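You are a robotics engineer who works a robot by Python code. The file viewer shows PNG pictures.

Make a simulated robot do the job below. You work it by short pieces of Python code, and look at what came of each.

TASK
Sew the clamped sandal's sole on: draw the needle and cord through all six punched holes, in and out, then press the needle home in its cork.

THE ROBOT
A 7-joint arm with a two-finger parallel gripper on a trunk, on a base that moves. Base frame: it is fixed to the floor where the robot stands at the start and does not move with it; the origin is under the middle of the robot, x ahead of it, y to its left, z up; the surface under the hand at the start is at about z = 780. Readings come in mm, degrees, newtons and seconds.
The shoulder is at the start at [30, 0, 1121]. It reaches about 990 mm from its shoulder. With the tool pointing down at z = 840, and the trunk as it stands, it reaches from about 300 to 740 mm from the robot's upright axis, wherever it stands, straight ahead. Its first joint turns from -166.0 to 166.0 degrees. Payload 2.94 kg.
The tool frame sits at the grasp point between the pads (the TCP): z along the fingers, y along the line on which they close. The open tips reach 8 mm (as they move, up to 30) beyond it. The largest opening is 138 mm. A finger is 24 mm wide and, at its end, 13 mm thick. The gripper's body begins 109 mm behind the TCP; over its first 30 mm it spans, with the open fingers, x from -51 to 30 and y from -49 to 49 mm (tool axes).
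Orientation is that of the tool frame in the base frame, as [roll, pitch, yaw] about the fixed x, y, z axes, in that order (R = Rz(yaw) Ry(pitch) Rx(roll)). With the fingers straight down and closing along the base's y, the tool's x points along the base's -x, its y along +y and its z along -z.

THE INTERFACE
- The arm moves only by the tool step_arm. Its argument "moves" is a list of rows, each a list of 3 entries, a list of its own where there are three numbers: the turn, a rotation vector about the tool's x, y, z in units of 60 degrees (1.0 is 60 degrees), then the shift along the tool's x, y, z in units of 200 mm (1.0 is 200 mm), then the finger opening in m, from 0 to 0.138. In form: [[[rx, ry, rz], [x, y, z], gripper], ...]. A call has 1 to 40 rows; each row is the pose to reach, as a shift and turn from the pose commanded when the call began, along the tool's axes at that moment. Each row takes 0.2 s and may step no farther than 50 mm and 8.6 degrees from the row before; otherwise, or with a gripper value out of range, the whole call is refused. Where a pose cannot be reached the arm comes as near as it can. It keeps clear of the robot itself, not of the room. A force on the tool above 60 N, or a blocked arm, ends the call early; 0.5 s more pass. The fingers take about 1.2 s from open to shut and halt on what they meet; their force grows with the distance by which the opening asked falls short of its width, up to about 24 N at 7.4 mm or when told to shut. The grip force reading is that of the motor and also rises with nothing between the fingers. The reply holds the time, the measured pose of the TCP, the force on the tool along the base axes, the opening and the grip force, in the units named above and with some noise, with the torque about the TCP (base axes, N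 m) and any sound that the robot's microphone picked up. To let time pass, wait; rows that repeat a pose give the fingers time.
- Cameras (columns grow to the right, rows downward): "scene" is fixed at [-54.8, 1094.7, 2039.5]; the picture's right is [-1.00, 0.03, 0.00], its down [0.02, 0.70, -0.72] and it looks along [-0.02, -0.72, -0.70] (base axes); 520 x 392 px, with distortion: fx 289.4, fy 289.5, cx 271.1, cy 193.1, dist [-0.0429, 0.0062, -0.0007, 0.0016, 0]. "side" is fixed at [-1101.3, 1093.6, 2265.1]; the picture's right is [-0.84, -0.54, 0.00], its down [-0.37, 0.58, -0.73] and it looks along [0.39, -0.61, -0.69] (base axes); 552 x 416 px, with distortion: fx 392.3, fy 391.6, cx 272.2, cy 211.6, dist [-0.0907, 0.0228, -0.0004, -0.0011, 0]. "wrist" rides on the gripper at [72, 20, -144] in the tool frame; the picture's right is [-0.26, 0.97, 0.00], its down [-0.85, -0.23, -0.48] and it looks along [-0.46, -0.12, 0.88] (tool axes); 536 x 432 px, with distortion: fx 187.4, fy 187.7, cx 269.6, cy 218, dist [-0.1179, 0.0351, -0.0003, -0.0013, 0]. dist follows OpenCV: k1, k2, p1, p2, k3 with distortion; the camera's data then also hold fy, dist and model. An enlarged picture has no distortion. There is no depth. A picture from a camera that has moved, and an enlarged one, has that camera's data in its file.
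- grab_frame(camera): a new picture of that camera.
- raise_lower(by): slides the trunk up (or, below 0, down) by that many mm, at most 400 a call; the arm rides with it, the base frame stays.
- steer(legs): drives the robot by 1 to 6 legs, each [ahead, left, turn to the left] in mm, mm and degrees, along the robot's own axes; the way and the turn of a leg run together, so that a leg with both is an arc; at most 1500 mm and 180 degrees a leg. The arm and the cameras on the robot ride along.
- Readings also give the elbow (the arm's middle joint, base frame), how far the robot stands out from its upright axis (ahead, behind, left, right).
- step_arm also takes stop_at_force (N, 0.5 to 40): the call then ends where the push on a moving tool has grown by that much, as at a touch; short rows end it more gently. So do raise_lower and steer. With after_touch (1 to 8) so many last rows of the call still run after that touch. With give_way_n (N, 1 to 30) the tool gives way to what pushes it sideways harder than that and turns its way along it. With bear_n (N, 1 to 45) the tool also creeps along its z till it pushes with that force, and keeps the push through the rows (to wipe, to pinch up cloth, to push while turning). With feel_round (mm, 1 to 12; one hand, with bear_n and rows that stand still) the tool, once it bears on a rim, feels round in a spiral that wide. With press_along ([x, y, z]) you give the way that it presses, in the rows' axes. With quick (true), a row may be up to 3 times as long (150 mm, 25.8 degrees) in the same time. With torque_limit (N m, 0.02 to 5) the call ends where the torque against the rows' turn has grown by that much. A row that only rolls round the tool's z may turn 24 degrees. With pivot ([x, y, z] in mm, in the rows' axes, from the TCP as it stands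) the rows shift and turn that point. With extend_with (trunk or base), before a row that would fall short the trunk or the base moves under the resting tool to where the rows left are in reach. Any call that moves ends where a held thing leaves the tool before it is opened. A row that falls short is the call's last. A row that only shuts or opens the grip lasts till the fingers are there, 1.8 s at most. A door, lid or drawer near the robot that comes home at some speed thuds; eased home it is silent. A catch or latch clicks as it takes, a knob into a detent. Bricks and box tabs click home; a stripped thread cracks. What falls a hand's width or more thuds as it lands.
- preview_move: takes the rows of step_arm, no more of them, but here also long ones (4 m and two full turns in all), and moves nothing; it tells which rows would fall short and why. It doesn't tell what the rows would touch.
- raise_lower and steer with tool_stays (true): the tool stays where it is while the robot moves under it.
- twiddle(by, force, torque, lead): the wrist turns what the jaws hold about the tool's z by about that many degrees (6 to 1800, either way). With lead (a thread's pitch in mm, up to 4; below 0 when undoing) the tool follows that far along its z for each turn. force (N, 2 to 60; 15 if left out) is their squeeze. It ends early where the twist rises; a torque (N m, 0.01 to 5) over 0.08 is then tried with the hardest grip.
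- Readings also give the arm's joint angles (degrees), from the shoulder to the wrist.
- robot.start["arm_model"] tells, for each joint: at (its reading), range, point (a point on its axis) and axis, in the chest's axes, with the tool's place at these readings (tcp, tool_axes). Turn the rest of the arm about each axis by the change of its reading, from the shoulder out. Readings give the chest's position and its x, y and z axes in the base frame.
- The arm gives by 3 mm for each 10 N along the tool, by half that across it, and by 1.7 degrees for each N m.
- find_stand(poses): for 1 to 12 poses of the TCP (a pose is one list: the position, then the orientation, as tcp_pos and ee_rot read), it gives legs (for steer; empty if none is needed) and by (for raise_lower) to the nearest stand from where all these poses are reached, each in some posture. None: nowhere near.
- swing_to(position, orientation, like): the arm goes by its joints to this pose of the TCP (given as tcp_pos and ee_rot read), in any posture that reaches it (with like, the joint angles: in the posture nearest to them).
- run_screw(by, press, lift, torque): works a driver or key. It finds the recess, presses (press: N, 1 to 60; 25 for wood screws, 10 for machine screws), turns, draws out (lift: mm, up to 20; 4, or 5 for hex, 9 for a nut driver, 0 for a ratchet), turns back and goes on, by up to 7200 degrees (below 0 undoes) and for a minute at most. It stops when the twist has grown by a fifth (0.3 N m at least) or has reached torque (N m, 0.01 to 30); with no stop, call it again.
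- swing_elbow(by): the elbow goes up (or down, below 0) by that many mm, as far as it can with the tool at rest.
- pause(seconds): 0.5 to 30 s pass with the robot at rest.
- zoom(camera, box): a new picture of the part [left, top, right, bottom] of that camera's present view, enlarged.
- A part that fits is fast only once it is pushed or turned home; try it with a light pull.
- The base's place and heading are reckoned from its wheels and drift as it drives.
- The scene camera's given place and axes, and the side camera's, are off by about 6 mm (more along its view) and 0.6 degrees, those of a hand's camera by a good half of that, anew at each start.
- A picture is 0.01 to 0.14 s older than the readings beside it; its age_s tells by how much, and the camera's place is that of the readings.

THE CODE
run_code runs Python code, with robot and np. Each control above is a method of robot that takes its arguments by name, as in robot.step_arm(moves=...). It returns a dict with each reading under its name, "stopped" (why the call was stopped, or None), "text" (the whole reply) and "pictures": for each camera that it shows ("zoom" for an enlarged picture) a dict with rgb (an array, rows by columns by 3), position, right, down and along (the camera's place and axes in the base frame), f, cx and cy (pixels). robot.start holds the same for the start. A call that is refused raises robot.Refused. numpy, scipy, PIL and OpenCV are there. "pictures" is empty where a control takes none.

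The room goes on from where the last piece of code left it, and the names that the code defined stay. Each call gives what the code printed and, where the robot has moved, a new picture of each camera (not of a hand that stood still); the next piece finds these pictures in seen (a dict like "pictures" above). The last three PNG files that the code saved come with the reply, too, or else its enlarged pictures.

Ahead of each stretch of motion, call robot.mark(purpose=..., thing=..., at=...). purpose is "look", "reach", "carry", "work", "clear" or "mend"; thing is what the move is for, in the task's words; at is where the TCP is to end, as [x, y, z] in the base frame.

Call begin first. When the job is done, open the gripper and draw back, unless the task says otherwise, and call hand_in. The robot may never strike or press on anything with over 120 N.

Request:
begin()

```text
The code runs in /workdir/runs/start0.
t: 0.0
tcp_pos: [445.1, -119.7, 1257.9]
ee_rot: [-180.0, 0.0, 180.0]
ft_force: [0.2, -0.4, 0.0]
torque: [0.03, 0.03, 0.06]
grip_width: 138.0
grip_force: 0.1
joint angles: [-0.9, 8.7, -20.0, 77.9, 3.0, 93.9, -18.7]
elbow: [113.4, -10.3, 1473.1]
trunk travel left (down, up): [-341.0, 113.0]
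robot x, y, heading: [0.3, -2.4, 0.1]
stands out: [497.0, 283.0, 283.0, 283.0]
chest position: [1.0, 0.6, 1122.1]
chest axes: [[1.0, 0.0, 0.0], [0.0, 1.0, 0.0], [0.0, 0.0, 1.0]]
at 0 s; pictures: scene, wrist, side
```

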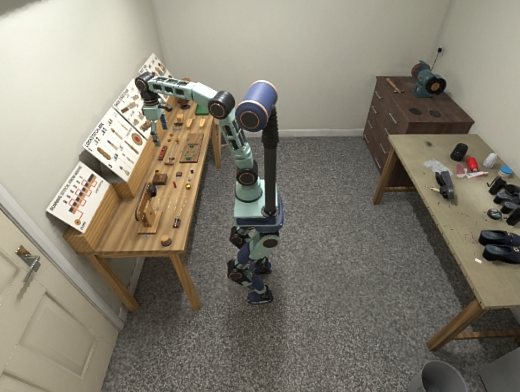

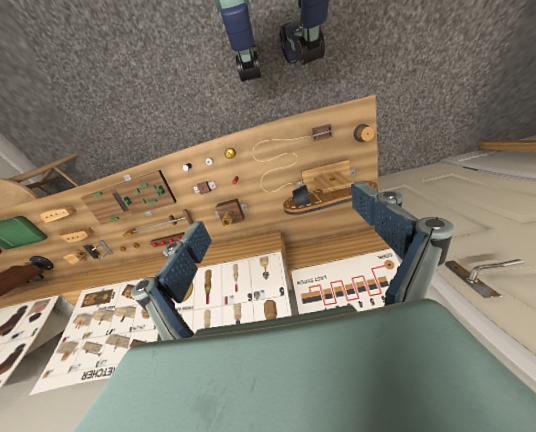

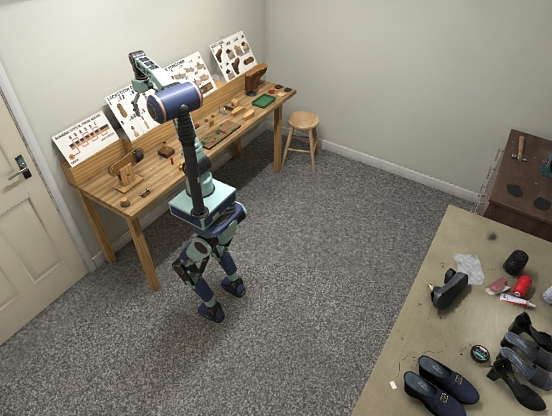

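```python
print(robot.start.keys())
print(robot.start['arm_model'])
for k,v in robot.start['pictures'].items():
    print(k,{a:b for a,b in v.items() if a!='rgb'})
from PIL import Image
def save(p,name):
    Image.fromarray(p['rgb']).save(name)
z1=robot.zoom(camera='scene',box=[120,170,210,260])
z2=robot.zoom(camera='wrist',box=[240,100,390,230])
z3=robot.zoom(camera='scene',box=[40,160,120,240])
for z in (z1,z2,z3):
    print({a:b for a,b in z['pictures']['zoom'].items() if a!='rgb'}, z['pictures']['zoom']['rgb'].shape)
print(z1['text'])
```

```text
dict_keys(['stopped', 'text', 't', 'tcp_pos', 'ee_rot', 'ft_force', 'torque', 'grip_width', 'grip_force', 'joint angles', 'elbow', 'trunk travel left (down, up)', 'robot x, y, heading', 'stands out', 'chest position', 'chest axes', 'pictures', 'arm_model'])
{'at': [-0.93, 8.71, -19.97, 77.91, 2.97, 93.88, -18.65], 'range': [[-164.0, 164.0], [-84.0, 118.0], [-147.0, 147.0], [2.0, 147.0], [-164.0, 164.0], [-115.0, 115.0], [-172.0, 172.0]], 'point': [[30.0, 0.0, -140.0], [30.0, 0.0, 0.0], [46.4, 0.3, 106.8], [116.5, -10.3, 351.0], [220.8, -43.6, 392.6], [445.8, -119.4, 408.8], [445.8, -119.4, 338.8]], 'axis': [[0.0, 0.0, -1.0], [-0.0161, 0.9999, 0.0], [0.1515, 0.0024, 0.9885], [0.3224, 0.9452, -0.0517], [0.9454, -0.3187, 0.0677], [0.3195, 0.9476, -0.0001], [0.0, -0.0001, -1.0]], 'slides': [False, False, False, False, False, False, False], 'tcp': [445.8, -119.5, 136.8], 'tool_axes': [[-1.0, -0.0004, 0.0], [-0.0004, 1.0, -0.0001], [0.0, -0.0001, -1.0]]}
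scene {'position': array([ -54.8, 1094.7, 2039.5]), 'right': array([-0.9995,  0.0306,  0.    ]), 'down': array([ 0.0213,  0.6972, -0.7166]), 'along': array([-0.0219, -0.7162, -0.6975]), 'f': 289.4, 'cx': 271.1, 'cy': 193.1, 'fy': 289.5, 'dist': array([-0.0429,  0.0062, -0.0007,  0.0016,  0.    ]), 'model': 'radial', 'age_s': 0.038}
wrist {'position': array([ 373. ,  -99.2, 1401.5]), 'right': array([ 2.616e-01,  9.652e-01, -4.000e-04]), 'down': array([ 0.8489, -0.2299,  0.4758]), 'along': array([ 0.4591, -0.1248, -0.8796]), 'f': 187.4, 'cx': 269.6, 'cy': 218.0, 'fy': 187.7, 'dist': array([-0.1179,  0.0351, -0.0003, -0.0013,  0.    ]), 'model': 'radial', 'age_s': 0.039}
side {'position': array([-1101.3,  1093.6,  2265.1]), 'right': array([-0.8415, -0.5403,  0.    ]), 'down': array([-0.3709,  0.5777, -0.7271]), 'along': array([ 0.3929, -0.6118, -0.6865]), 'f': 392.3, 'cx': 272.2, 'cy': 211.6, 'fy': 391.6, 'dist': array([-0.0907,  0.0228, -0.0004, -0.0011,  0.    ]), 'model': 'radial', 'age_s': 0.039}
{'position': array([ -54.8, 1094.7, 2039.5]), 'right': array([-0.9995,  0.0306,  0.    ]), 'down': array([ 0.0213,  0.6972, -0.7166]), 'along': array([-0.0219, -0.7162, -0.6975]), 'f': 1240.6, 'cx': 720.6, 'cy': 100.0, 'age_s': 0.038} (392, 520, 3)
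{'position': array([ 373. ,  -99.2, 1401.5]), 'right': array([ 2.616e-01,  9.652e-01, -4.000e-04]), 'down': array([ 0.8489, -0.2299,  0.4758]), 'along': array([ 0.4591, -0.1248, -0.8796]), 'f': 576.5, 'cx': 113.1, 'cy': 394.8, 'age_s': 0.039} (434, 536, 3)
{'position': array([ -54.8, 1094.7, 2039.5]), 'right': array([-0.9995,  0.0306,  0.    ]), 'down': array([ 0.0213,  0.6972, -0.7166]), 'along': array([-0.0219, -0.7162, -0.6975]), 'f': 1375.6, 'cx': 1191.4, 'cy': 161.1, 'age_s': 0.038} (392, 520, 3)
4.29 times; it has an f, cx and cy of its own
at 0 s; pictures: 002_zoom.png, 003_zoom.png, 004_zoom.png
```

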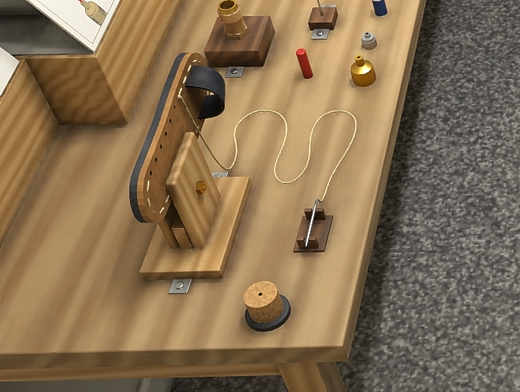

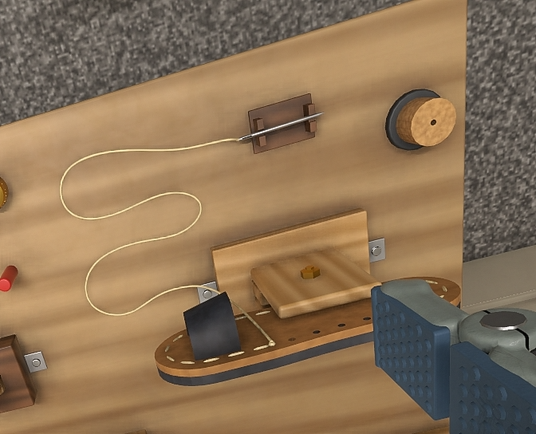

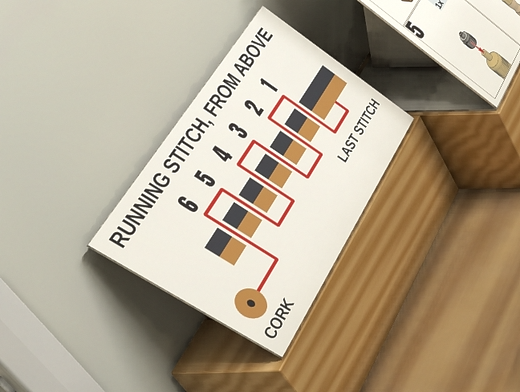

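```python
Z={}
Z['s_sole']=robot.zoom(camera='scene',box=[125,180,175,238])['pictures']['zoom']
Z['d_sole']=robot.zoom(camera='side',box=[95,140,165,210])['pictures']['zoom']
Z['w_sole']=robot.zoom(camera='wrist',box=[280,155,370,225])['pictures']['zoom']
for k,z in Z.items():
    print(k,{a:b for a,b in z.items() if a!='rgb'}, z['rgb'].shape)
    Image.fromarray(z['rgb']).resize((z['rgb'].shape[1]*2,z['rgb'].shape[0]*2),Image.LANCZOS).save(k+'.png')
```

```text
s_sole {'position': array([ -54.8, 1094.7, 2039.5]), 'right': array([-0.9995,  0.0306,  0.    ]), 'down': array([ 0.0213,  0.6972, -0.7166]), 'along': array([-0.0219, -0.7162, -0.6975]), 'f': 1928.3, 'cx': 1075.9, 'cy': 88.0, 'age_s': 0.038} (392, 520, 3)
d_sole {'position': array([-1101.3,  1093.6,  2265.1]), 'right': array([-0.8415, -0.5403,  0.    ]), 'down': array([-0.3709,  0.5777, -0.7271]), 'along': array([ 0.3929, -0.6118, -0.6865]), 'f': 2288.2, 'cx': 1117.2, 'cy': 426.3, 'age_s': 0.039} (417, 552, 3)
w_sole {'position': array([ 373. ,  -99.2, 1401.5]), 'right': array([ 2.616e-01,  9.652e-01, -4.000e-04]), 'down': array([ 0.8489, -0.2299,  0.4758]), 'along': array([ 0.4591, -0.1248, -0.8796]), 'f': 1057.7, 'cx': -58.9, 'cy': 382.6, 'age_s': 0.039} (434, 536, 3)
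at 0 s; pictures: s_sole.png, d_sole.png, w_sole.png
```

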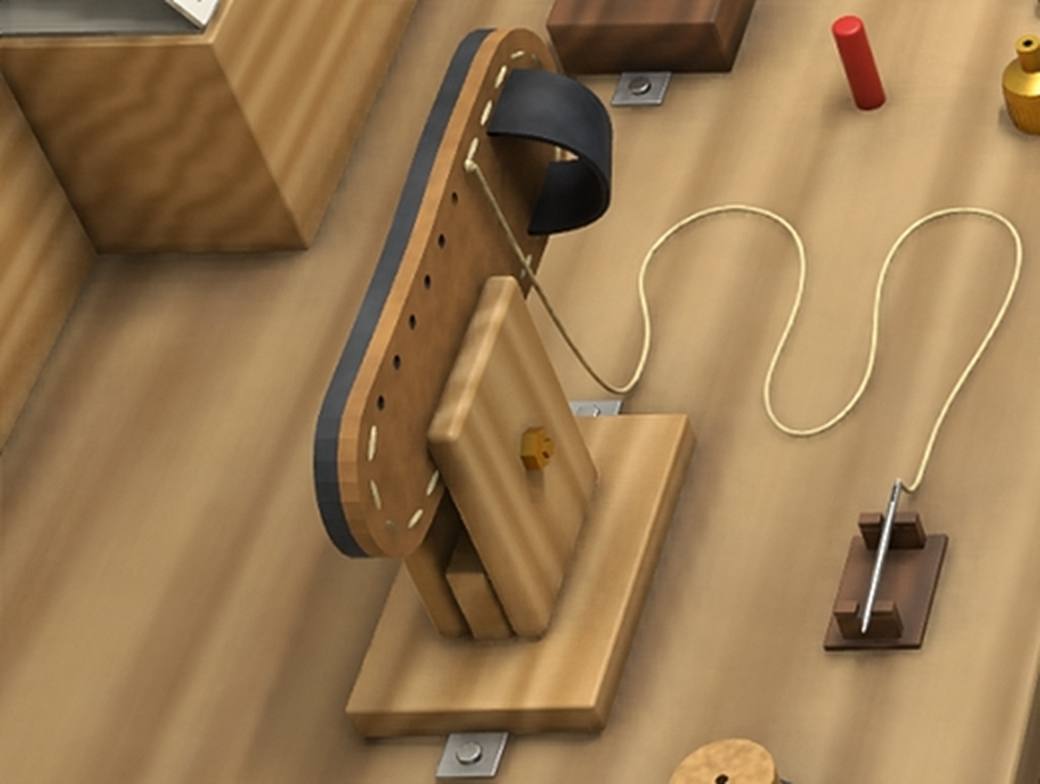

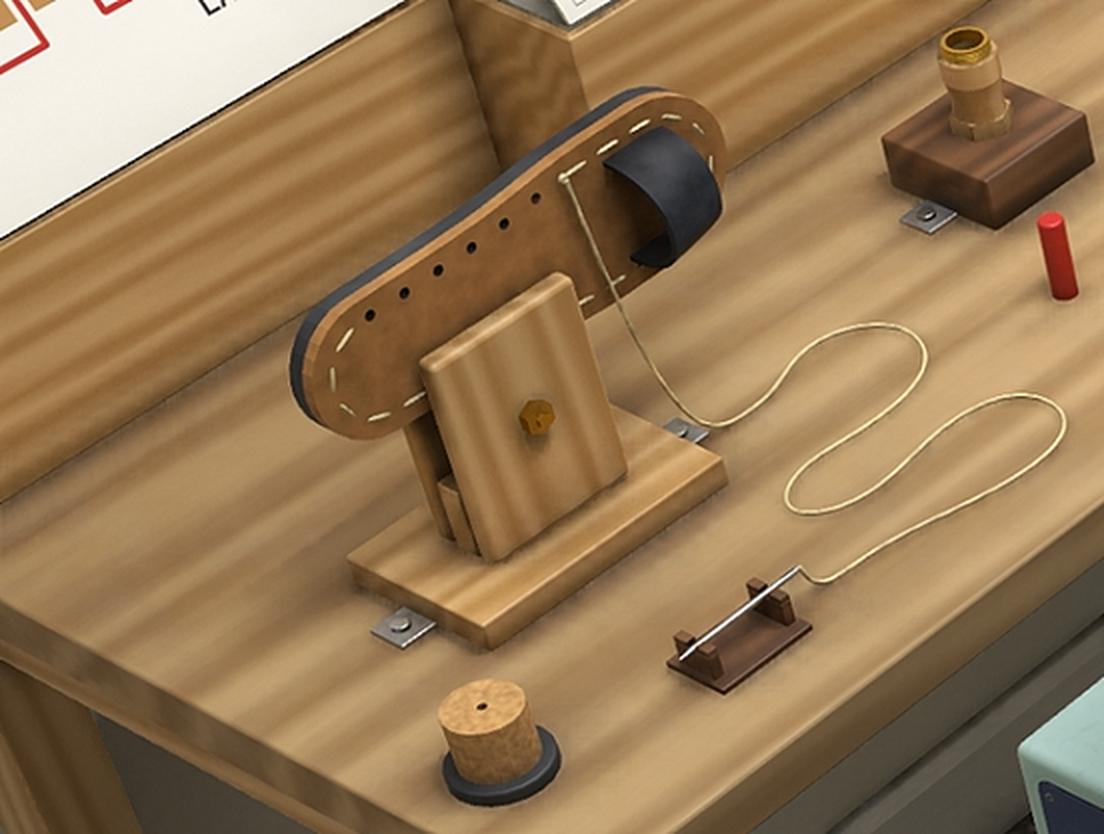

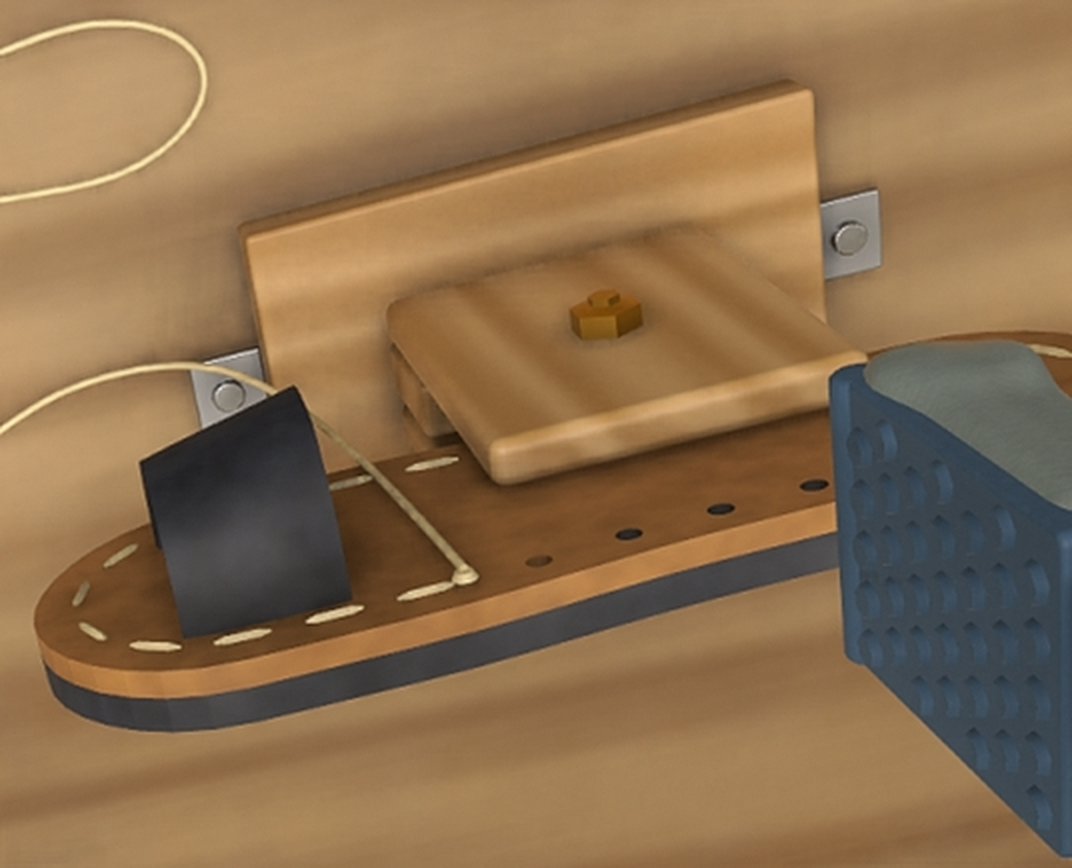

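```python
import cv2
from scipy.spatial.transform import Rotation as Rot
def ray(c,u,v):
    if 'dist' in c and c.get('dist') is not None:
        K=np.array([[c['f'],0,c['cx']],[0,c['fy'],c['cy']],[0,0,1]])
        x,y=cv2.undistortPoints(np.array([[[u,v]]],float),K,np.array(c['dist']))[0,0]
    else:
        x,y=(u-c['cx'])/c['f'],(v-c['cy'])/c['f']
    d=c['along']+x*c['right']+y*c['down']
    return np.array(c['position'],float),d/np.linalg.norm(d)
def tri(rs):
    A=np.zeros((3,3));b=np.zeros(3)
    for o,d in rs:
        M=np.eye(3)-np.outer(d,d);A+=M;b+=M@o
    p=np.linalg.solve(A,b)
    return p,[float(np.linalg.norm(np.cross(p-o,d))) for o,d in rs]
def proj(c,p):
    q=np.array(p,float)-c['position']
    x,y=q@c['right']/(q@c['along']),q@c['down']/(q@c['along'])
    if c.get('dist') is not None:
        K=np.array([[c['f'],0,c['cx']],[0,c['fy'],c['cy']],[0,0,1]])
        return cv2.projectPoints(np.array([[x,y,1.]]),np.zeros(3),np.zeros(3),K,np.array(c['dist']))[0][0,0]
    return np.array([c['cx']+c['f']*x,c['cy']+c['f']*y])
def onz(r,z):
    o,d=r; return o+d*(z-o[2])/d[2]
def r2(k,u,v): return ray(Z[k],(u+0.5)/2-0.5,(v+0.5)/2-0.5)
np.set_printoptions(precision=1,suppress=True,linewidth=150)
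pts={'knot':[(470,164),(564,178),(464,575)],
'h1':[(455,198),(535,198),(539,561)],
'h2':[(441,240),(504,223),(628,534)],
'h3':[(427,281),(471,247),(720,509)],
'h4':[(412,321),(438,270),(814,485)],
'h5':[(397,362),(404,293),None],
'h6':[(381,402),(370,315),None],
'boltL':[(469,752),(402,624),(850,238)],
'nut':[(546,447),(540,421),(603,298)],
'needle_eye':[(897,483),(799,569),None],
'needle_tip':[(864,631),(681,659),None],
'cork':[(722,780),(482,706),None],
'basecorner':[(603,708),(488,629),(813,92)],
'basecorner2':[(693,417),(727,461),(243,236)],
}
for n,l in pts.items():
    rs=[r2(k,*uv) for k,uv in zip(['s_sole','d_sole','w_sole'],l) if uv]
    print(n,tri(rs),tri(rs[:2])[0], tri(rs[1:])[0] if len(rs)>2 else '', tri(rs[::2])[0] if len(rs)>2 else '')
Z['w_needle']=robot.zoom(camera='wrist',box=[298,105,385,160])['pictures']['zoom']
Z['d_wide']=robot.zoom(camera='side',box=[40,90,200,230])['pictures']['zoom']
Z['s_wide']=robot.zoom(camera='scene',box=[40,130,220,270])['pictures']['zoom']
def sv(k,s=2):
    z=Z[k];Image.fromarray(z['rgb']).resize((z['rgb'].shape[1]*s,z['rgb'].shape[0]*s),Image.LANCZOS).save(k+'.png')
for k in ['w_needle','d_wide','s_wide']: sv(k)
```

```text
knot (array([581.6, -23.9, 974.4]), [3.177848415470933, 3.178937873593985, 1.833687102493074]) [574.4 -16.8 981. ] [585.8 -23.7 970.2] [580.5 -25.2 976.3]
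h1 (array([583.7,  -7. , 971.9]), [3.4565270893275066, 3.4807845539174234, 1.9221857781322167]) [575.8   0.8 979.3] [588.2  -6.6 967.5] [582.5  -8.6 973.9]
h2 (array([584.2,  13.2, 968.8]), [3.2497445467823587, 3.3110805864790716, 1.7124675593282415]) [576.7  20.5 976. ] [588.2  13.8 964.9] [583.   11.6 970.7]
h3 (array([584.4,  33.8, 967. ]), [3.411885431052297, 3.4710486190484646, 1.7409800908816615]) [576.4  41.6 974.8] [588.5  34.5 963.1] [583.2  32.1 968.7]
h4 (array([584.6,  54.3, 965.9]), [3.4756737914085902, 3.498516091897906, 1.7492609174719511]) [576.4  62.  973.9] [588.6  55.2 962.2] [583.4  52.5 967.7]
h5 (array([576.1,  83.1, 973.6]), [2.0463839205954737, 2.0463839205955363]) [576.1  83.1 973.6]  
h6 (array([576. , 103.4, 973.5]), [2.0764430208922677, 2.0764430208922393]) [576.  103.4 973.5]  
boltL (array([594.4, 128.8, 793.1]), [3.8583189592305396, 3.463972636986917, 2.1313612528267893]) [586.8 134.9 801. ] [598.1 130.2 789.1] [593.3 127.1 795.6]
nut (array([564.7,  38.4, 873.6]), [4.252093717155833, 4.5310041582118465, 1.8500756216560206]) [555.7  47.2 883.3] [569.1  39.4 868.5] [563.3  36.2 876.1]
needle_eye (array([439.8,   8.3, 813.6]), [2.6325794147241512, 2.632579414724435]) [439.8   8.3 813.6]  
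needle_tip (array([436.7,  89. , 814.9]), [2.531125477969469, 2.531125477969192]) [436.7  89.  814.9]  
cork (array([467.5, 178.5, 836.2]), [2.3577912763197384, 2.357791276319364]) [467.5 178.5 836.2]  
basecorner (array([543.9, 116.1, 803.8]), [5.773820341063004, 2.953325100957495, 4.9236272317641365]) [533. 124. 814.] [549.  117.3 799.7] [543.2 114.7 806.3]
basecorner2 (array([543.6, -41.3, 803.9]), [4.290817147929706, 2.8931084217355334, 3.3950442879905047]) [536. -35. 811.] [548.  -41.1 799.1] [542.8 -42.1 806.9]
at 0 s; pictures: w_needle.png, d_wide.png, s_wide.png
```

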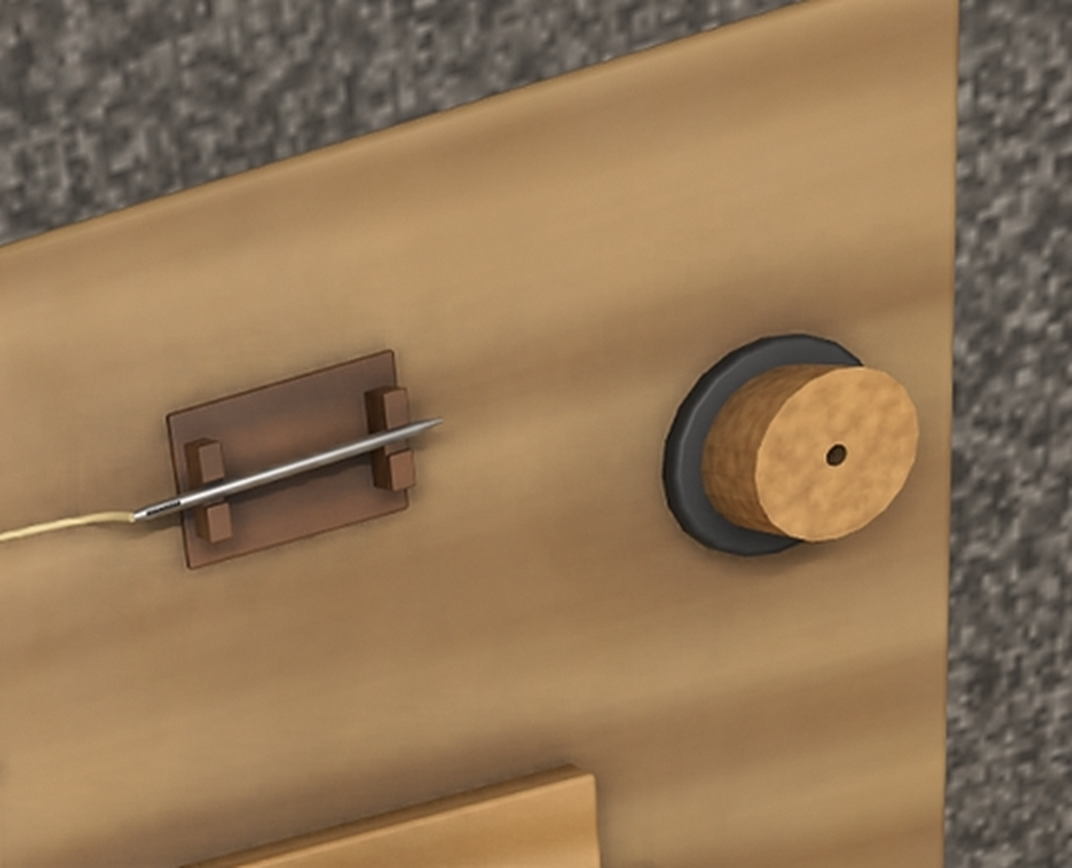

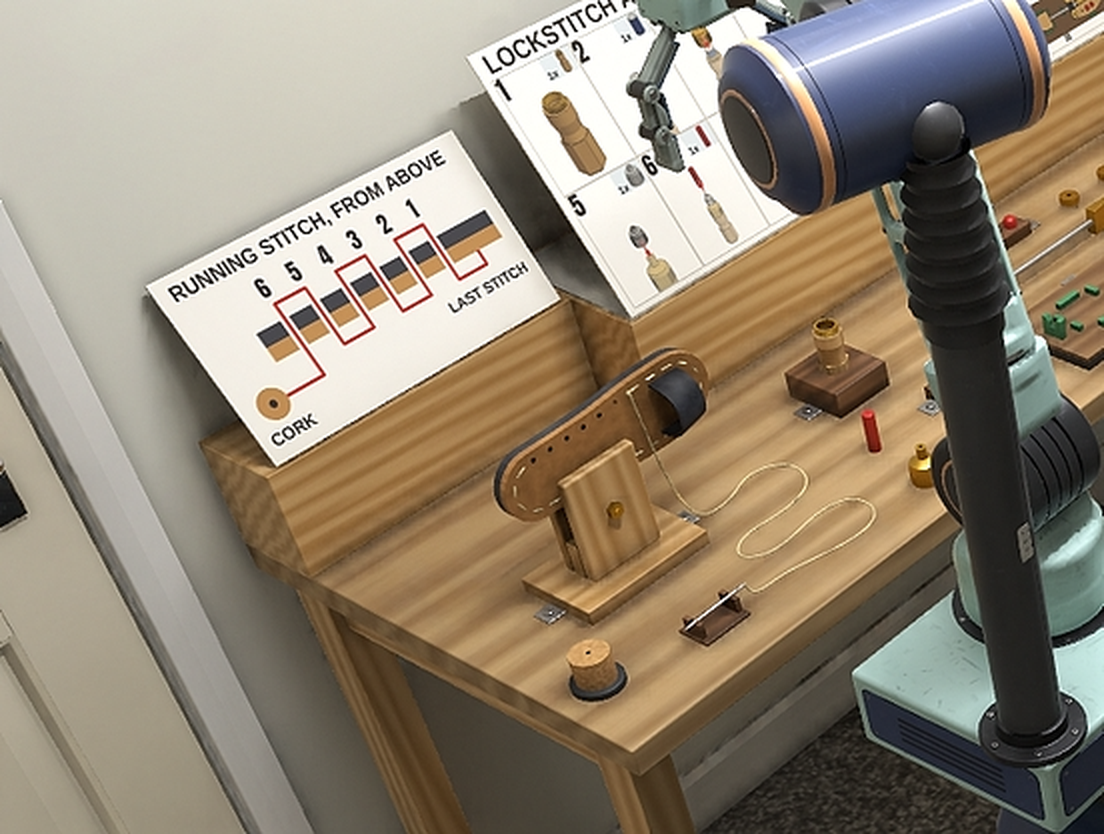

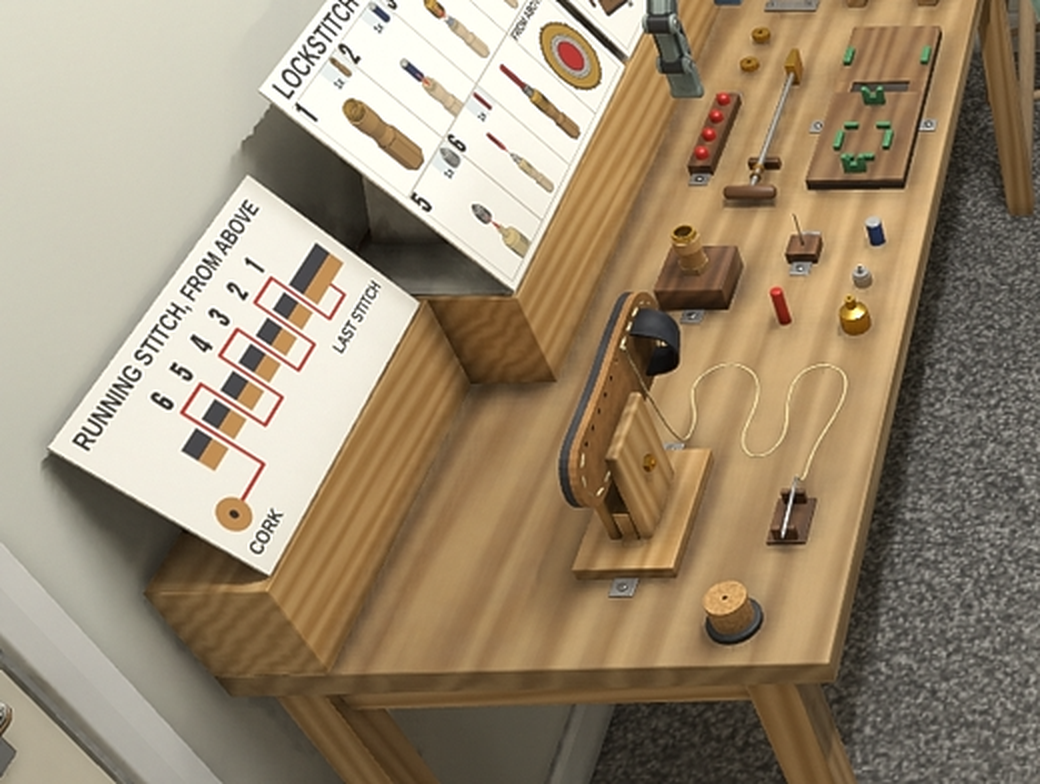

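```python
Z['w_cord']=robot.zoom(camera='wrist',box=[240,100,390,230])['pictures']['zoom']
pts2={'needle_eye':[('s_sole',897,483),('d_sole',799,569),('w_needle',134,517)],
'needle_tip':[('s_sole',864,631),('d_sole',681,659),('w_needle',443,421)],
'cork':[('s_sole',722,780),('d_sole',482,706),('w_needle',836,455)],
'sign_tl':[('s_wide',49,448),('d_wide',146,287)],
'sign_tr':[('s_wide',248,176),('d_wide',451,131)],
'sign_br':[('s_wide',419,304),('d_wide',559,298)],
'sign_bl':[('s_wide',267,573),('d_wide',277,465)],
'riser_foot':[('s_wide',330,668),('d_wide',308,578)],
'sign2_bl':[('s_wide',514,290),('d_wide',633,316)],
'sign2_tl':[('s_wide',260,91),('d_wide',468,56)],
'table_corner':[('s_wide',833,661),('d_wide',637,752)],
'red_top':[('s_sole',848,22),('d_sole',1051,219)],
'brass_top':[('s_wide',684,233),('d_wide',826,324)],
'heel':[('s_sole',392,527),('d_sole',347,410)],
}
for n,l in pts2.items():
    rs=[r2(*a) for a in l]
    print(n,tri(rs), tri(rs[1:])[0] if len(rs)>2 else '')
cord=[(243,139),(215,144),(180,149),(140,150),(105,152),(78,160),(63,178),(62,200),(75,215),(95,218),(120,212),(145,200),(170,193),(192,196),(201,208),(196,224),(175,235),(145,241),(115,251),(93,268),(86,290),(93,308),(112,315),(135,309),(160,295),(185,287),(205,286)]
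P=np.array([onz(ray(Z['w_cord'],*uv),787) for uv in cord])
print(P[[0,6,14,20,-1]],np.linalg.norm(np.diff(P,axis=0),axis=1).sum(), np.linalg.norm(P[-1]-[584,-24,970]))
```

```text
needle_eye (array([446.3,   2.7, 806.8]), [4.382176606219462, 3.006422635243653, 3.005397101447474]) [449.6   3.5 802.6]
needle_tip (array([444.3,  82.8, 806.8]), [4.790899946405623, 3.005684919951813, 3.4052195082471837]) [447.7  84.  803. ]
cork (array([476. , 171.4, 826.6]), [4.534094300737005, 3.385034238638673, 2.575931166671304]) [479.4 173.  823.4]
sign_tl (array([ 926.2,  218.1, 1106.9]), [1.423482237553014, 1.4234822375530924]) 
sign_tr (array([ 929.1, -138.2, 1104.9]), [1.152455211998657, 1.1524552119985043]) 
sign_br (array([ 833. , -138.9,  934.5]), [1.070904527974727, 1.0709045279745815]) 
sign_bl (array([835.3, 213.2, 933.2]), [2.5771357426595287, 2.5771357426595007]) 
riser_foot (array([823. , 234.5, 813.3]), [5.552881152308956, 5.552881152308994]) 
sign2_bl (array([ 742.8, -160.2,  932. ]), [1.363831962316527, 1.3638319623162523]) 
sign2_tl (array([ 887.1, -157.2, 1190.8]), [0.17649894180618428, 0.17649894180636205]) 
table_corner (array([366.8, 223.7, 793.7]), [2.536374707268971, 2.536374707269049]) 
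red_top (array([ 506.9, -248.9,  844.7]), [2.8532346652705614, 2.8532346652704006]) 
brass_top (array([ 614.8, -306.3,  885.8]), [0.585460982536589, 0.5854609825366877]) 
heel (array([576.4, 130.8, 934.5]), [1.720986485168746, 1.720986485168637]) 
[[ 452.6   10.5  787. ]
 [ 441.  -170.2  787. ]
 [ 506.1  -41.6  787. ]
 [ 559.  -180.9  787. ]
 [ 588.9  -53.3  787. ]] 684.6239203839334 185.39149392670055
at 0 s; pictures: 011_zoom.png
```

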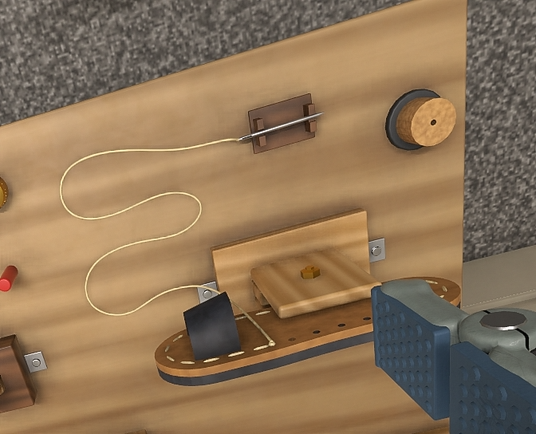

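```python
r=robot.grab_frame(camera='wrist'); print(r.keys(), r['text'])
def Rof(e): return Rot.from_euler('xyz',e,degrees=True).as_matrix()
def eul(R): return Rot.from_matrix(R).as_euler('xyz',degrees=True)
def Rdown(az):
    a=np.radians(az); x=np.array([np.cos(a),np.sin(a),0]); z=np.array([0,0,-1.]); return np.c_[x,np.cross(z,x),z]
S={'p':np.array(robot.start['tcp_pos'],float),'R':Rof(robot.start['ee_rot']),'g':138.}
def row(p,R,g,p0=None,R0=None):
    p0=S['p'] if p0 is None else p0; R0=S['R'] if R0 is None else R0
    rv=Rot.from_matrix(R0.T@R).as_rotvec(degrees=True)/60
    return [rv.tolist(),(R0.T@(np.array(p,float)-p0)/200).tolist(),float(g)/1000]
for by in (0,150,220):
    sh=np.array([30 if by else 0,by,0])
    W=[([447,36,900],Rdown(90)),([447,36,828],Rdown(90)),([480,10,1000],Rdown(45)),([530,-7,991],Rdown(1)),([650,-7,991],Rdown(1)),([650,75,991],Rdown(1))]
    r=robot.preview_move(moves=[row(np.array(p)-sh,R,30) for p,R in W]); print(by,{k:v for k,v in r.items() if k!='pictures'})
```

```text
dict_keys(['stopped', 'text', 'taken', 'pictures']) taken
0 {'stopped': None, 'text': 'every row is in reach', 'every row is in reach': ''}
150 {'stopped': None, 'text': 'every row is in reach', 'every row is in reach': ''}
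220 {'stopped': None, 'text': 'every row is in reach', 'every row is in reach': ''}
at 0 s; pictures: scene, wrist, side
```

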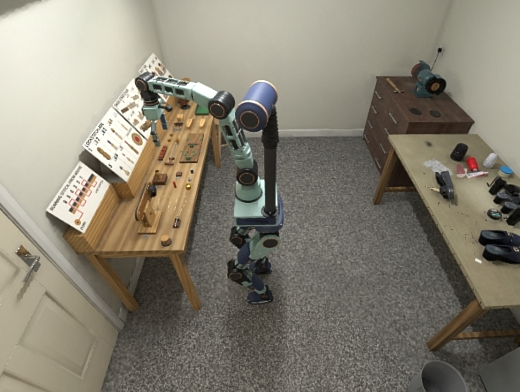

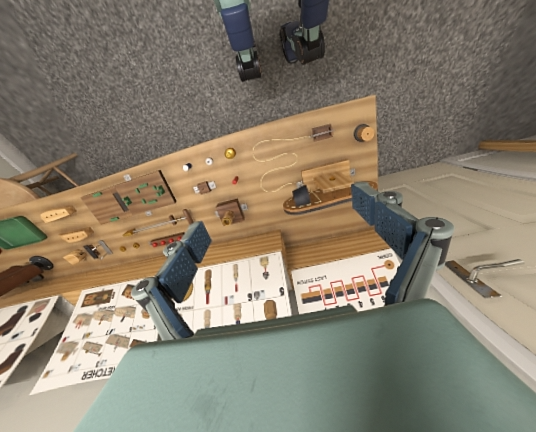

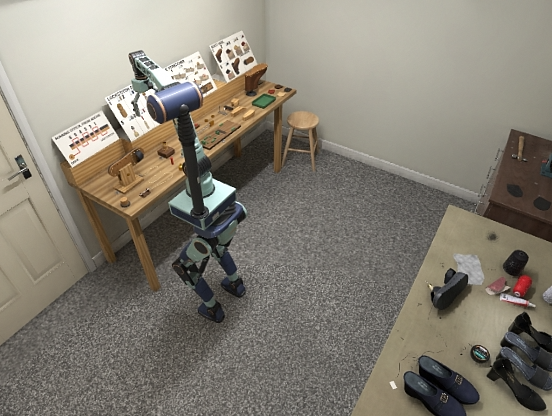

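```python
C0=robot.start['pictures']
hd=tri([ray(C0['scene'],252,118),ray(C0['side'],156,109)]);print('head end',hd)
for by in (0,100,150,200,250,300):
    print(by,proj(C0['side'],hd[0]+[30,by,0]),proj(C0['side'],np.array([30,0,1121])+[30,by,0]),proj(C0['side'],np.array([240,-40,1400])+[30,by,0]),'holes',proj(C0['side'],[584,-7,967]),proj(C0['side'],[584,95,967]))
def Rx_(x,ref=(0,0,-1)):
    x=np.array(x,float);x/=np.linalg.norm(x); z=np.array(ref,float); z=z-x*(z@x); z/=np.linalg.norm(z); return np.c_[x,np.cross(z,x),z]
def dirv(az,el):
    a,e=np.radians([az,el]);return np.array([np.cos(a)*np.cos(e),np.sin(a)*np.cos(e),np.sin(e)])
for by in (0,150,250):
    sh=np.array([30 if by else 0,by,0])
    for el in (20,35,50,65):
        d=dirv(84,el); p=np.array([600,-7,967])+d*870
        W=[([530,-7,991],Rdown(90)),([650,-7,991],Rdown(1)),(np.array([620,-7,991])+d*300,Rx_(dirv(60,el/2))),(p,Rx_(d))]
        r=robot.preview_move(moves=[row(np.array(p)-sh,R,30) for p,R in W]); print(by,el,p,r['text'])
```

```text
head end (array([ -16.4,  214.8, 1542.6]), [2.6645992391942865, 2.6645992391943527])
0 [150.3 107.7] [193.2 164.5] [157.5  98.6] holes [128.9 156.5] [115.2 165.5]
100 [130.5 119.2] [179.3 175.2] [141.8 107.4] holes [128.9 156.5] [115.2 165.5]
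150 [119.9 125.3] [171.9 180.8] [133.5 112.1] holes [128.9 156.5] [115.2 165.5]
200 [108.9 131.7] [164.4 186.6] [125.1 116.9] holes [128.9 156.5] [115.2 165.5]
250 [ 97.5 138.4] [156.6 192.5] [116.3 121.9] holes [128.9 156.5] [115.2 165.5]
300 [ 85.7 145.3] [148.6 198.7] [107.2 127.1] holes [128.9 156.5] [115.2 165.5]
0 20 [ 685.5  806.1 1264.6] would fall short: row 4 (row 4: the arm is stretched; short by 498.0 mm and 24.0 degrees; no clear posture reaches the last pose from here; it does with the base 318.0 mm ahead and 318.0 to the left; with extend_with the robot looks for a place from which the rows are in reach)
0 35 [ 674.5  701.8 1466. ] would fall short: row 4 (row 4: the arm is stretched; short by 464.0 mm and 26.0 degrees; no clear posture reaches the last pose from here; it does with the base 424.0 mm ahead and 424.0 to the left; with extend_with the robot looks for a place from which the rows are in reach)
0 50 [ 658.5  549.2 1633.5] would fall short: row 4 (row 4: the arm is stretched; short by 437.0 mm and 31.0 degrees; no clear posture reaches the last pose from here; with extend_with the robot looks for a place from which the rows are in reach)
0 65 [ 638.4  358.7 1755.5] would fall short: row 4 (row 4: the arm is stretched; short by 415.0 mm and 35.0 degrees; no clear posture reaches the last pose from here; with extend_with the robot looks for a place from which the rows are in reach)
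150 20 [ 685.5  806.1 1264.6] would fall short: row 4 (row 4: the arm is stretched; short by 335.0 mm and 16.0 degrees; no clear posture reaches the last pose from here; it does with the base 318.0 mm ahead and 318.0 to the left; with extend_with the robot looks for a place from which the rows are in reach)
150 35 [ 674.5  701.8 1466. ] would fall short: row 4 (row 4: the arm is stretched; short by 339.0 mm and 20.0 degrees; no clear posture reaches the last pose from here; it does with the base 318.0 mm ahead and 318.0 to the left; with extend_with the robot looks for a place from which the rows are in reach)
150 50 [ 658.5  549.2 1633.5] would fall short: row 4 (row 4: the arm is stretched; short by 361.0 mm and 25.0 degrees; no clear posture reaches the last pose from here; with extend_with the robot looks for a place from which the rows are in reach)
150 65 [ 638.4  358.7 1755.5] would fall short: row 4 (row 4: joint 6 at its end (1 is at the shoulder); short by 399.0 mm and 34.0 degrees; no clear posture reaches the last pose from here; with extend_with the robot looks for a place from which the rows are in reach)
250 20 [ 685.5  806.1 1264.6] would fall short: row 4 (row 4: the arm is stretched; short by 265.0 mm and 12.0 degrees; no clear posture reaches the last pose from here; it does with the base 212.0 mm ahead and 212.0 to the left; with extend_with the robot looks for a place from which the rows are in reach)
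250 35 [ 674.5  701.8 1466. ] would fall short: row 4 (row 4: the arm is stretched; short by 301.0 mm and 17.0 degrees; no clear posture reaches the last pose from here; it does with the base 450.0 mm ahead and 0.0 to the left; with extend_with the robot looks for a place from which the rows are in reach)
250 50 [ 658.5  549.2 1633.5] would fall short: row 4 (row 4: joint 6 at its end (1 is at the shoulder); short by 368.0 mm and 26.0 degrees; no clear posture reaches the last pose from here; with extend_with the robot looks for a place from which the rows are in reach)
250 65 [ 638.4  358.7 1755.5] would fall short: row 4 (row 4: joint 6 at its end (1 is at the shoulder); short by 454.0 mm and 39.0 degrees; no clear posture reaches the last pose from here; with extend_with the robot looks for a place from which the rows are in reach)
at 0 s; pictures: scene, wrist, side
```

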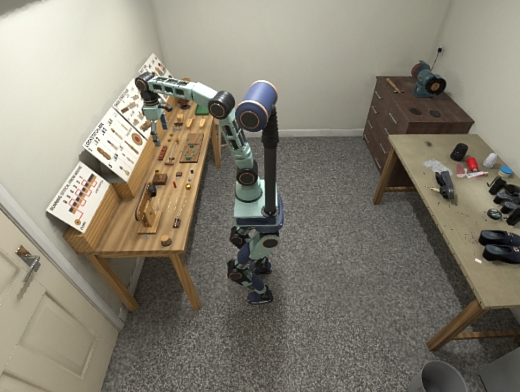

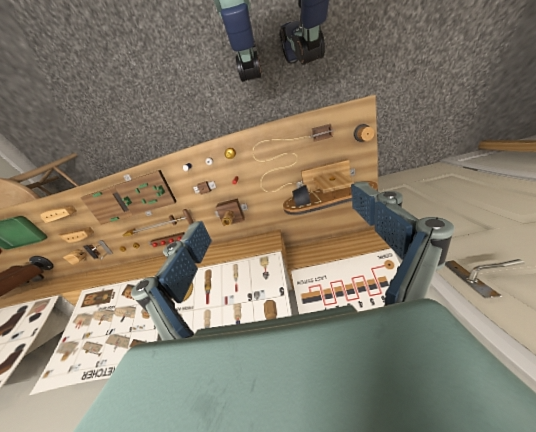

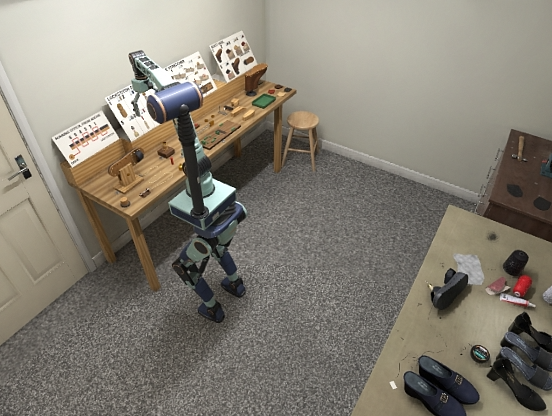

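```python
from scipy.spatial.transform import Slerp
LOG=[]
def plan(W,step=35.,astep=7.,ease=True):
    # W: list of (p,R,g); returns list of poses
    out=[];p0,R0,g0=S['p'],S['R'],S['g']
    for w in W:
        p,R,g=w[:3]; st=w[3] if len(w)>3 else step
        p=np.array(p,float); R=R0 if R is None else R; g=g0 if g is None else g
        rv=Rot.from_matrix(R0.T@R).as_rotvec()
        n=max(1,int(np.ceil(max(np.linalg.norm(p-p0)/st,np.degrees(np.linalg.norm(rv))/astep))))
        for i in range(1,n+1):
            s=i/n
            out.append((p0+(p-p0)*s,R0@Rot.from_rotvec(rv*s).as_matrix(),g))
        p0,R0,g0=p,R,g
    return out
def show(r):
    print('t',r['t'],'stop',r['stopped'],'pos',r['tcp_pos'],'rot',r['ee_rot'],'F',r['ft_force'],'T',r['torque'],'w',r['grip_width'],'gf',r['grip_force'],'q',r['joint angles'])
def run(poses,**kw):
    rows=[row(*q) for q in poses]
    r=robot.step_arm(moves=rows,**kw)
    if r['stopped']:
        S['p']=np.array(r['tcp_pos'],float);S['R']=Rof(r['ee_rot']);S['g']=poses[-1][2]
        print(r['text'])
    else:
        S['p'],S['R'],S['g']=poses[-1]
    S['r']=r;LOG.append((S['p'].copy(),S['R'].copy(),{k:v for k,v in r.items() if k!='pictures'}))
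    show(r);print('cmd',S['p'],eul(S['R']))
    return r
def go(W,step=35.,astep=7.,**kw): return run(plan(W,step,astep),**kw)
def zoom(k,cam,box,s=2,save=True):
    Z[k]=robot.zoom(camera=cam,box=[int(round(b)) for b in box])['pictures']['zoom']
    Z[k]['cam']=cam;Z[k]['pose']=len(LOG)
    if save: sv(k,s)
    return Z[k]
for k in Z: Z[k]['cam']={'s':'scene','d':'side','w':'wrist'}[k[0]];Z[k]['pose']=0
robot.mark(purpose='reach',thing='needle',at=[447,36,828])
r=go([([447,36,960],Rdown(90),26)],step=30)
print(r['text'])
```

```text
t 3.1 stop None pos [448.1, 35.6, 960.5] rot [-179.9, 0.2, 89.9] F [-0.2, 0.5, 0.0] T [0.04, -0.02, 0.0] w 25.6 gf 0.0 q [-20.6, 19.2, -18.0, 115.9, 7.7, 46.1, 88.2]
cmd [447.  36. 960.] [180.   0.  90.]
t: 3.1
tcp_pos: [448.1, 35.6, 960.5]
ee_rot: [-179.9, 0.2, 89.9]
ft_force: [-0.2, 0.5, 0.0]
torque: [0.04, -0.02, 0.0]
grip_width: 25.6
grip_force: 0.0
joint angles: [-20.6, 19.2, -18.0, 115.9, 7.7, 46.1, 88.2]
elbow: [170.4, 40.3, 1447.9]
joints allow a turn about the tool's z of: [130.0, -320.0]
trunk travel left (down, up): [-341.0, 113.0]
robot x, y, heading: [0.3, -2.4, 0.1]
stands out: [496.0, 283.0, 283.0, 283.0]
chest position: [0.9, 0.6, 1122.1]
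chest axes: [[1.0, 0.0, 0.0001], [0.0, 1.0, 0.0], [-0.0001, 0.0, 1.0]]
at 3 s; pictures: scene, wrist, side
```

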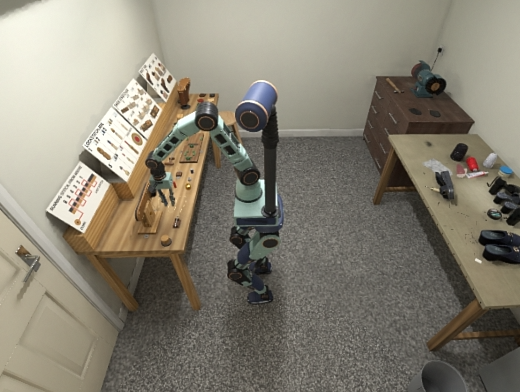

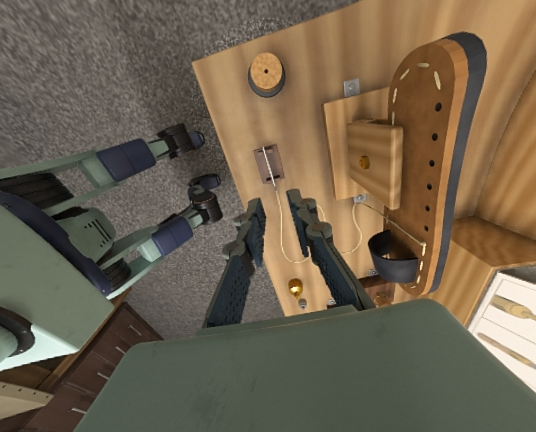

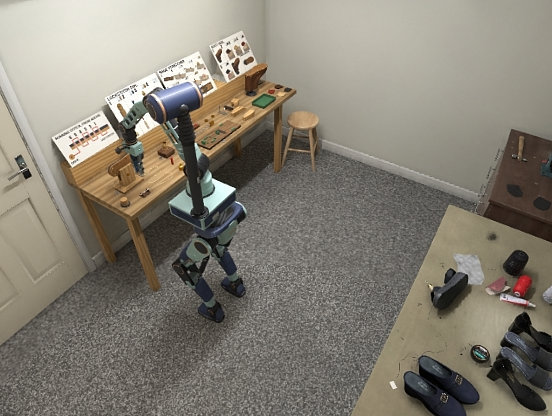

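```python
zoom('w1_holes','wrist',[370,90,490,260])
zoom('w1_needle','wrist',[225,135,325,215])
zoom('w1_cork','wrist',[235,40,385,130])
for k in ['w1_holes','w1_needle','w1_cork']:
    with np.printoptions(precision=4): print({a:b for a,b in Z[k].items() if a!='rgb'})
with np.printoptions(precision=4): print({a:b for a,b in seen['wrist'].items() if a!='rgb'})
```

```text
{'position': array([ 468.1,  109.1, 1103.5]), 'right': array([ 0.9647, -0.2633, -0.001 ]), 'down': array([-0.2305, -0.8463,  0.4802]), 'along': array([-0.1273, -0.463 , -0.8772]), 'f': 431.0, 'cx': -135.5, 'cy': 326.0, 'age_s': 0.05, 'cam': 'wrist', 'pose': 1}
{'position': array([ 468.1,  109.1, 1103.5]), 'right': array([ 0.9647, -0.2633, -0.001 ]), 'down': array([-0.2305, -0.8463,  0.4802]), 'along': array([-0.1273, -0.463 , -0.8772]), 'f': 973.0, 'cx': 237.9, 'cy': 447.0, 'age_s': 0.05, 'cam': 'wrist', 'pose': 1}
{'position': array([ 468.1,  109.1, 1103.5]), 'right': array([ 0.9647, -0.2633, -0.001 ]), 'down': array([-0.2305, -0.8463,  0.4802]), 'along': array([-0.1273, -0.463 , -0.8772]), 'f': 604.1, 'cx': 121.1, 'cy': 680.8, 'age_s': 0.05, 'cam': 'wrist', 'pose': 1}
{'position': array([ 468.1,  109.1, 1103.5]), 'right': array([ 0.9647, -0.2633, -0.001 ]), 'down': array([-0.2305, -0.8463,  0.4802]), 'along': array([-0.1273, -0.463 , -0.8772]), 'f': 187.4, 'cx': 269.6, 'cy': 218.0, 'fy': 187.7, 'dist': array([-0.1179,  0.0351, -0.0003, -0.0013,  0.    ]), 'model': 'radial', 'age_s': 0.05}
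at 3 s; pictures: w1_holes.png, w1_needle.png, w1_cork.png
```

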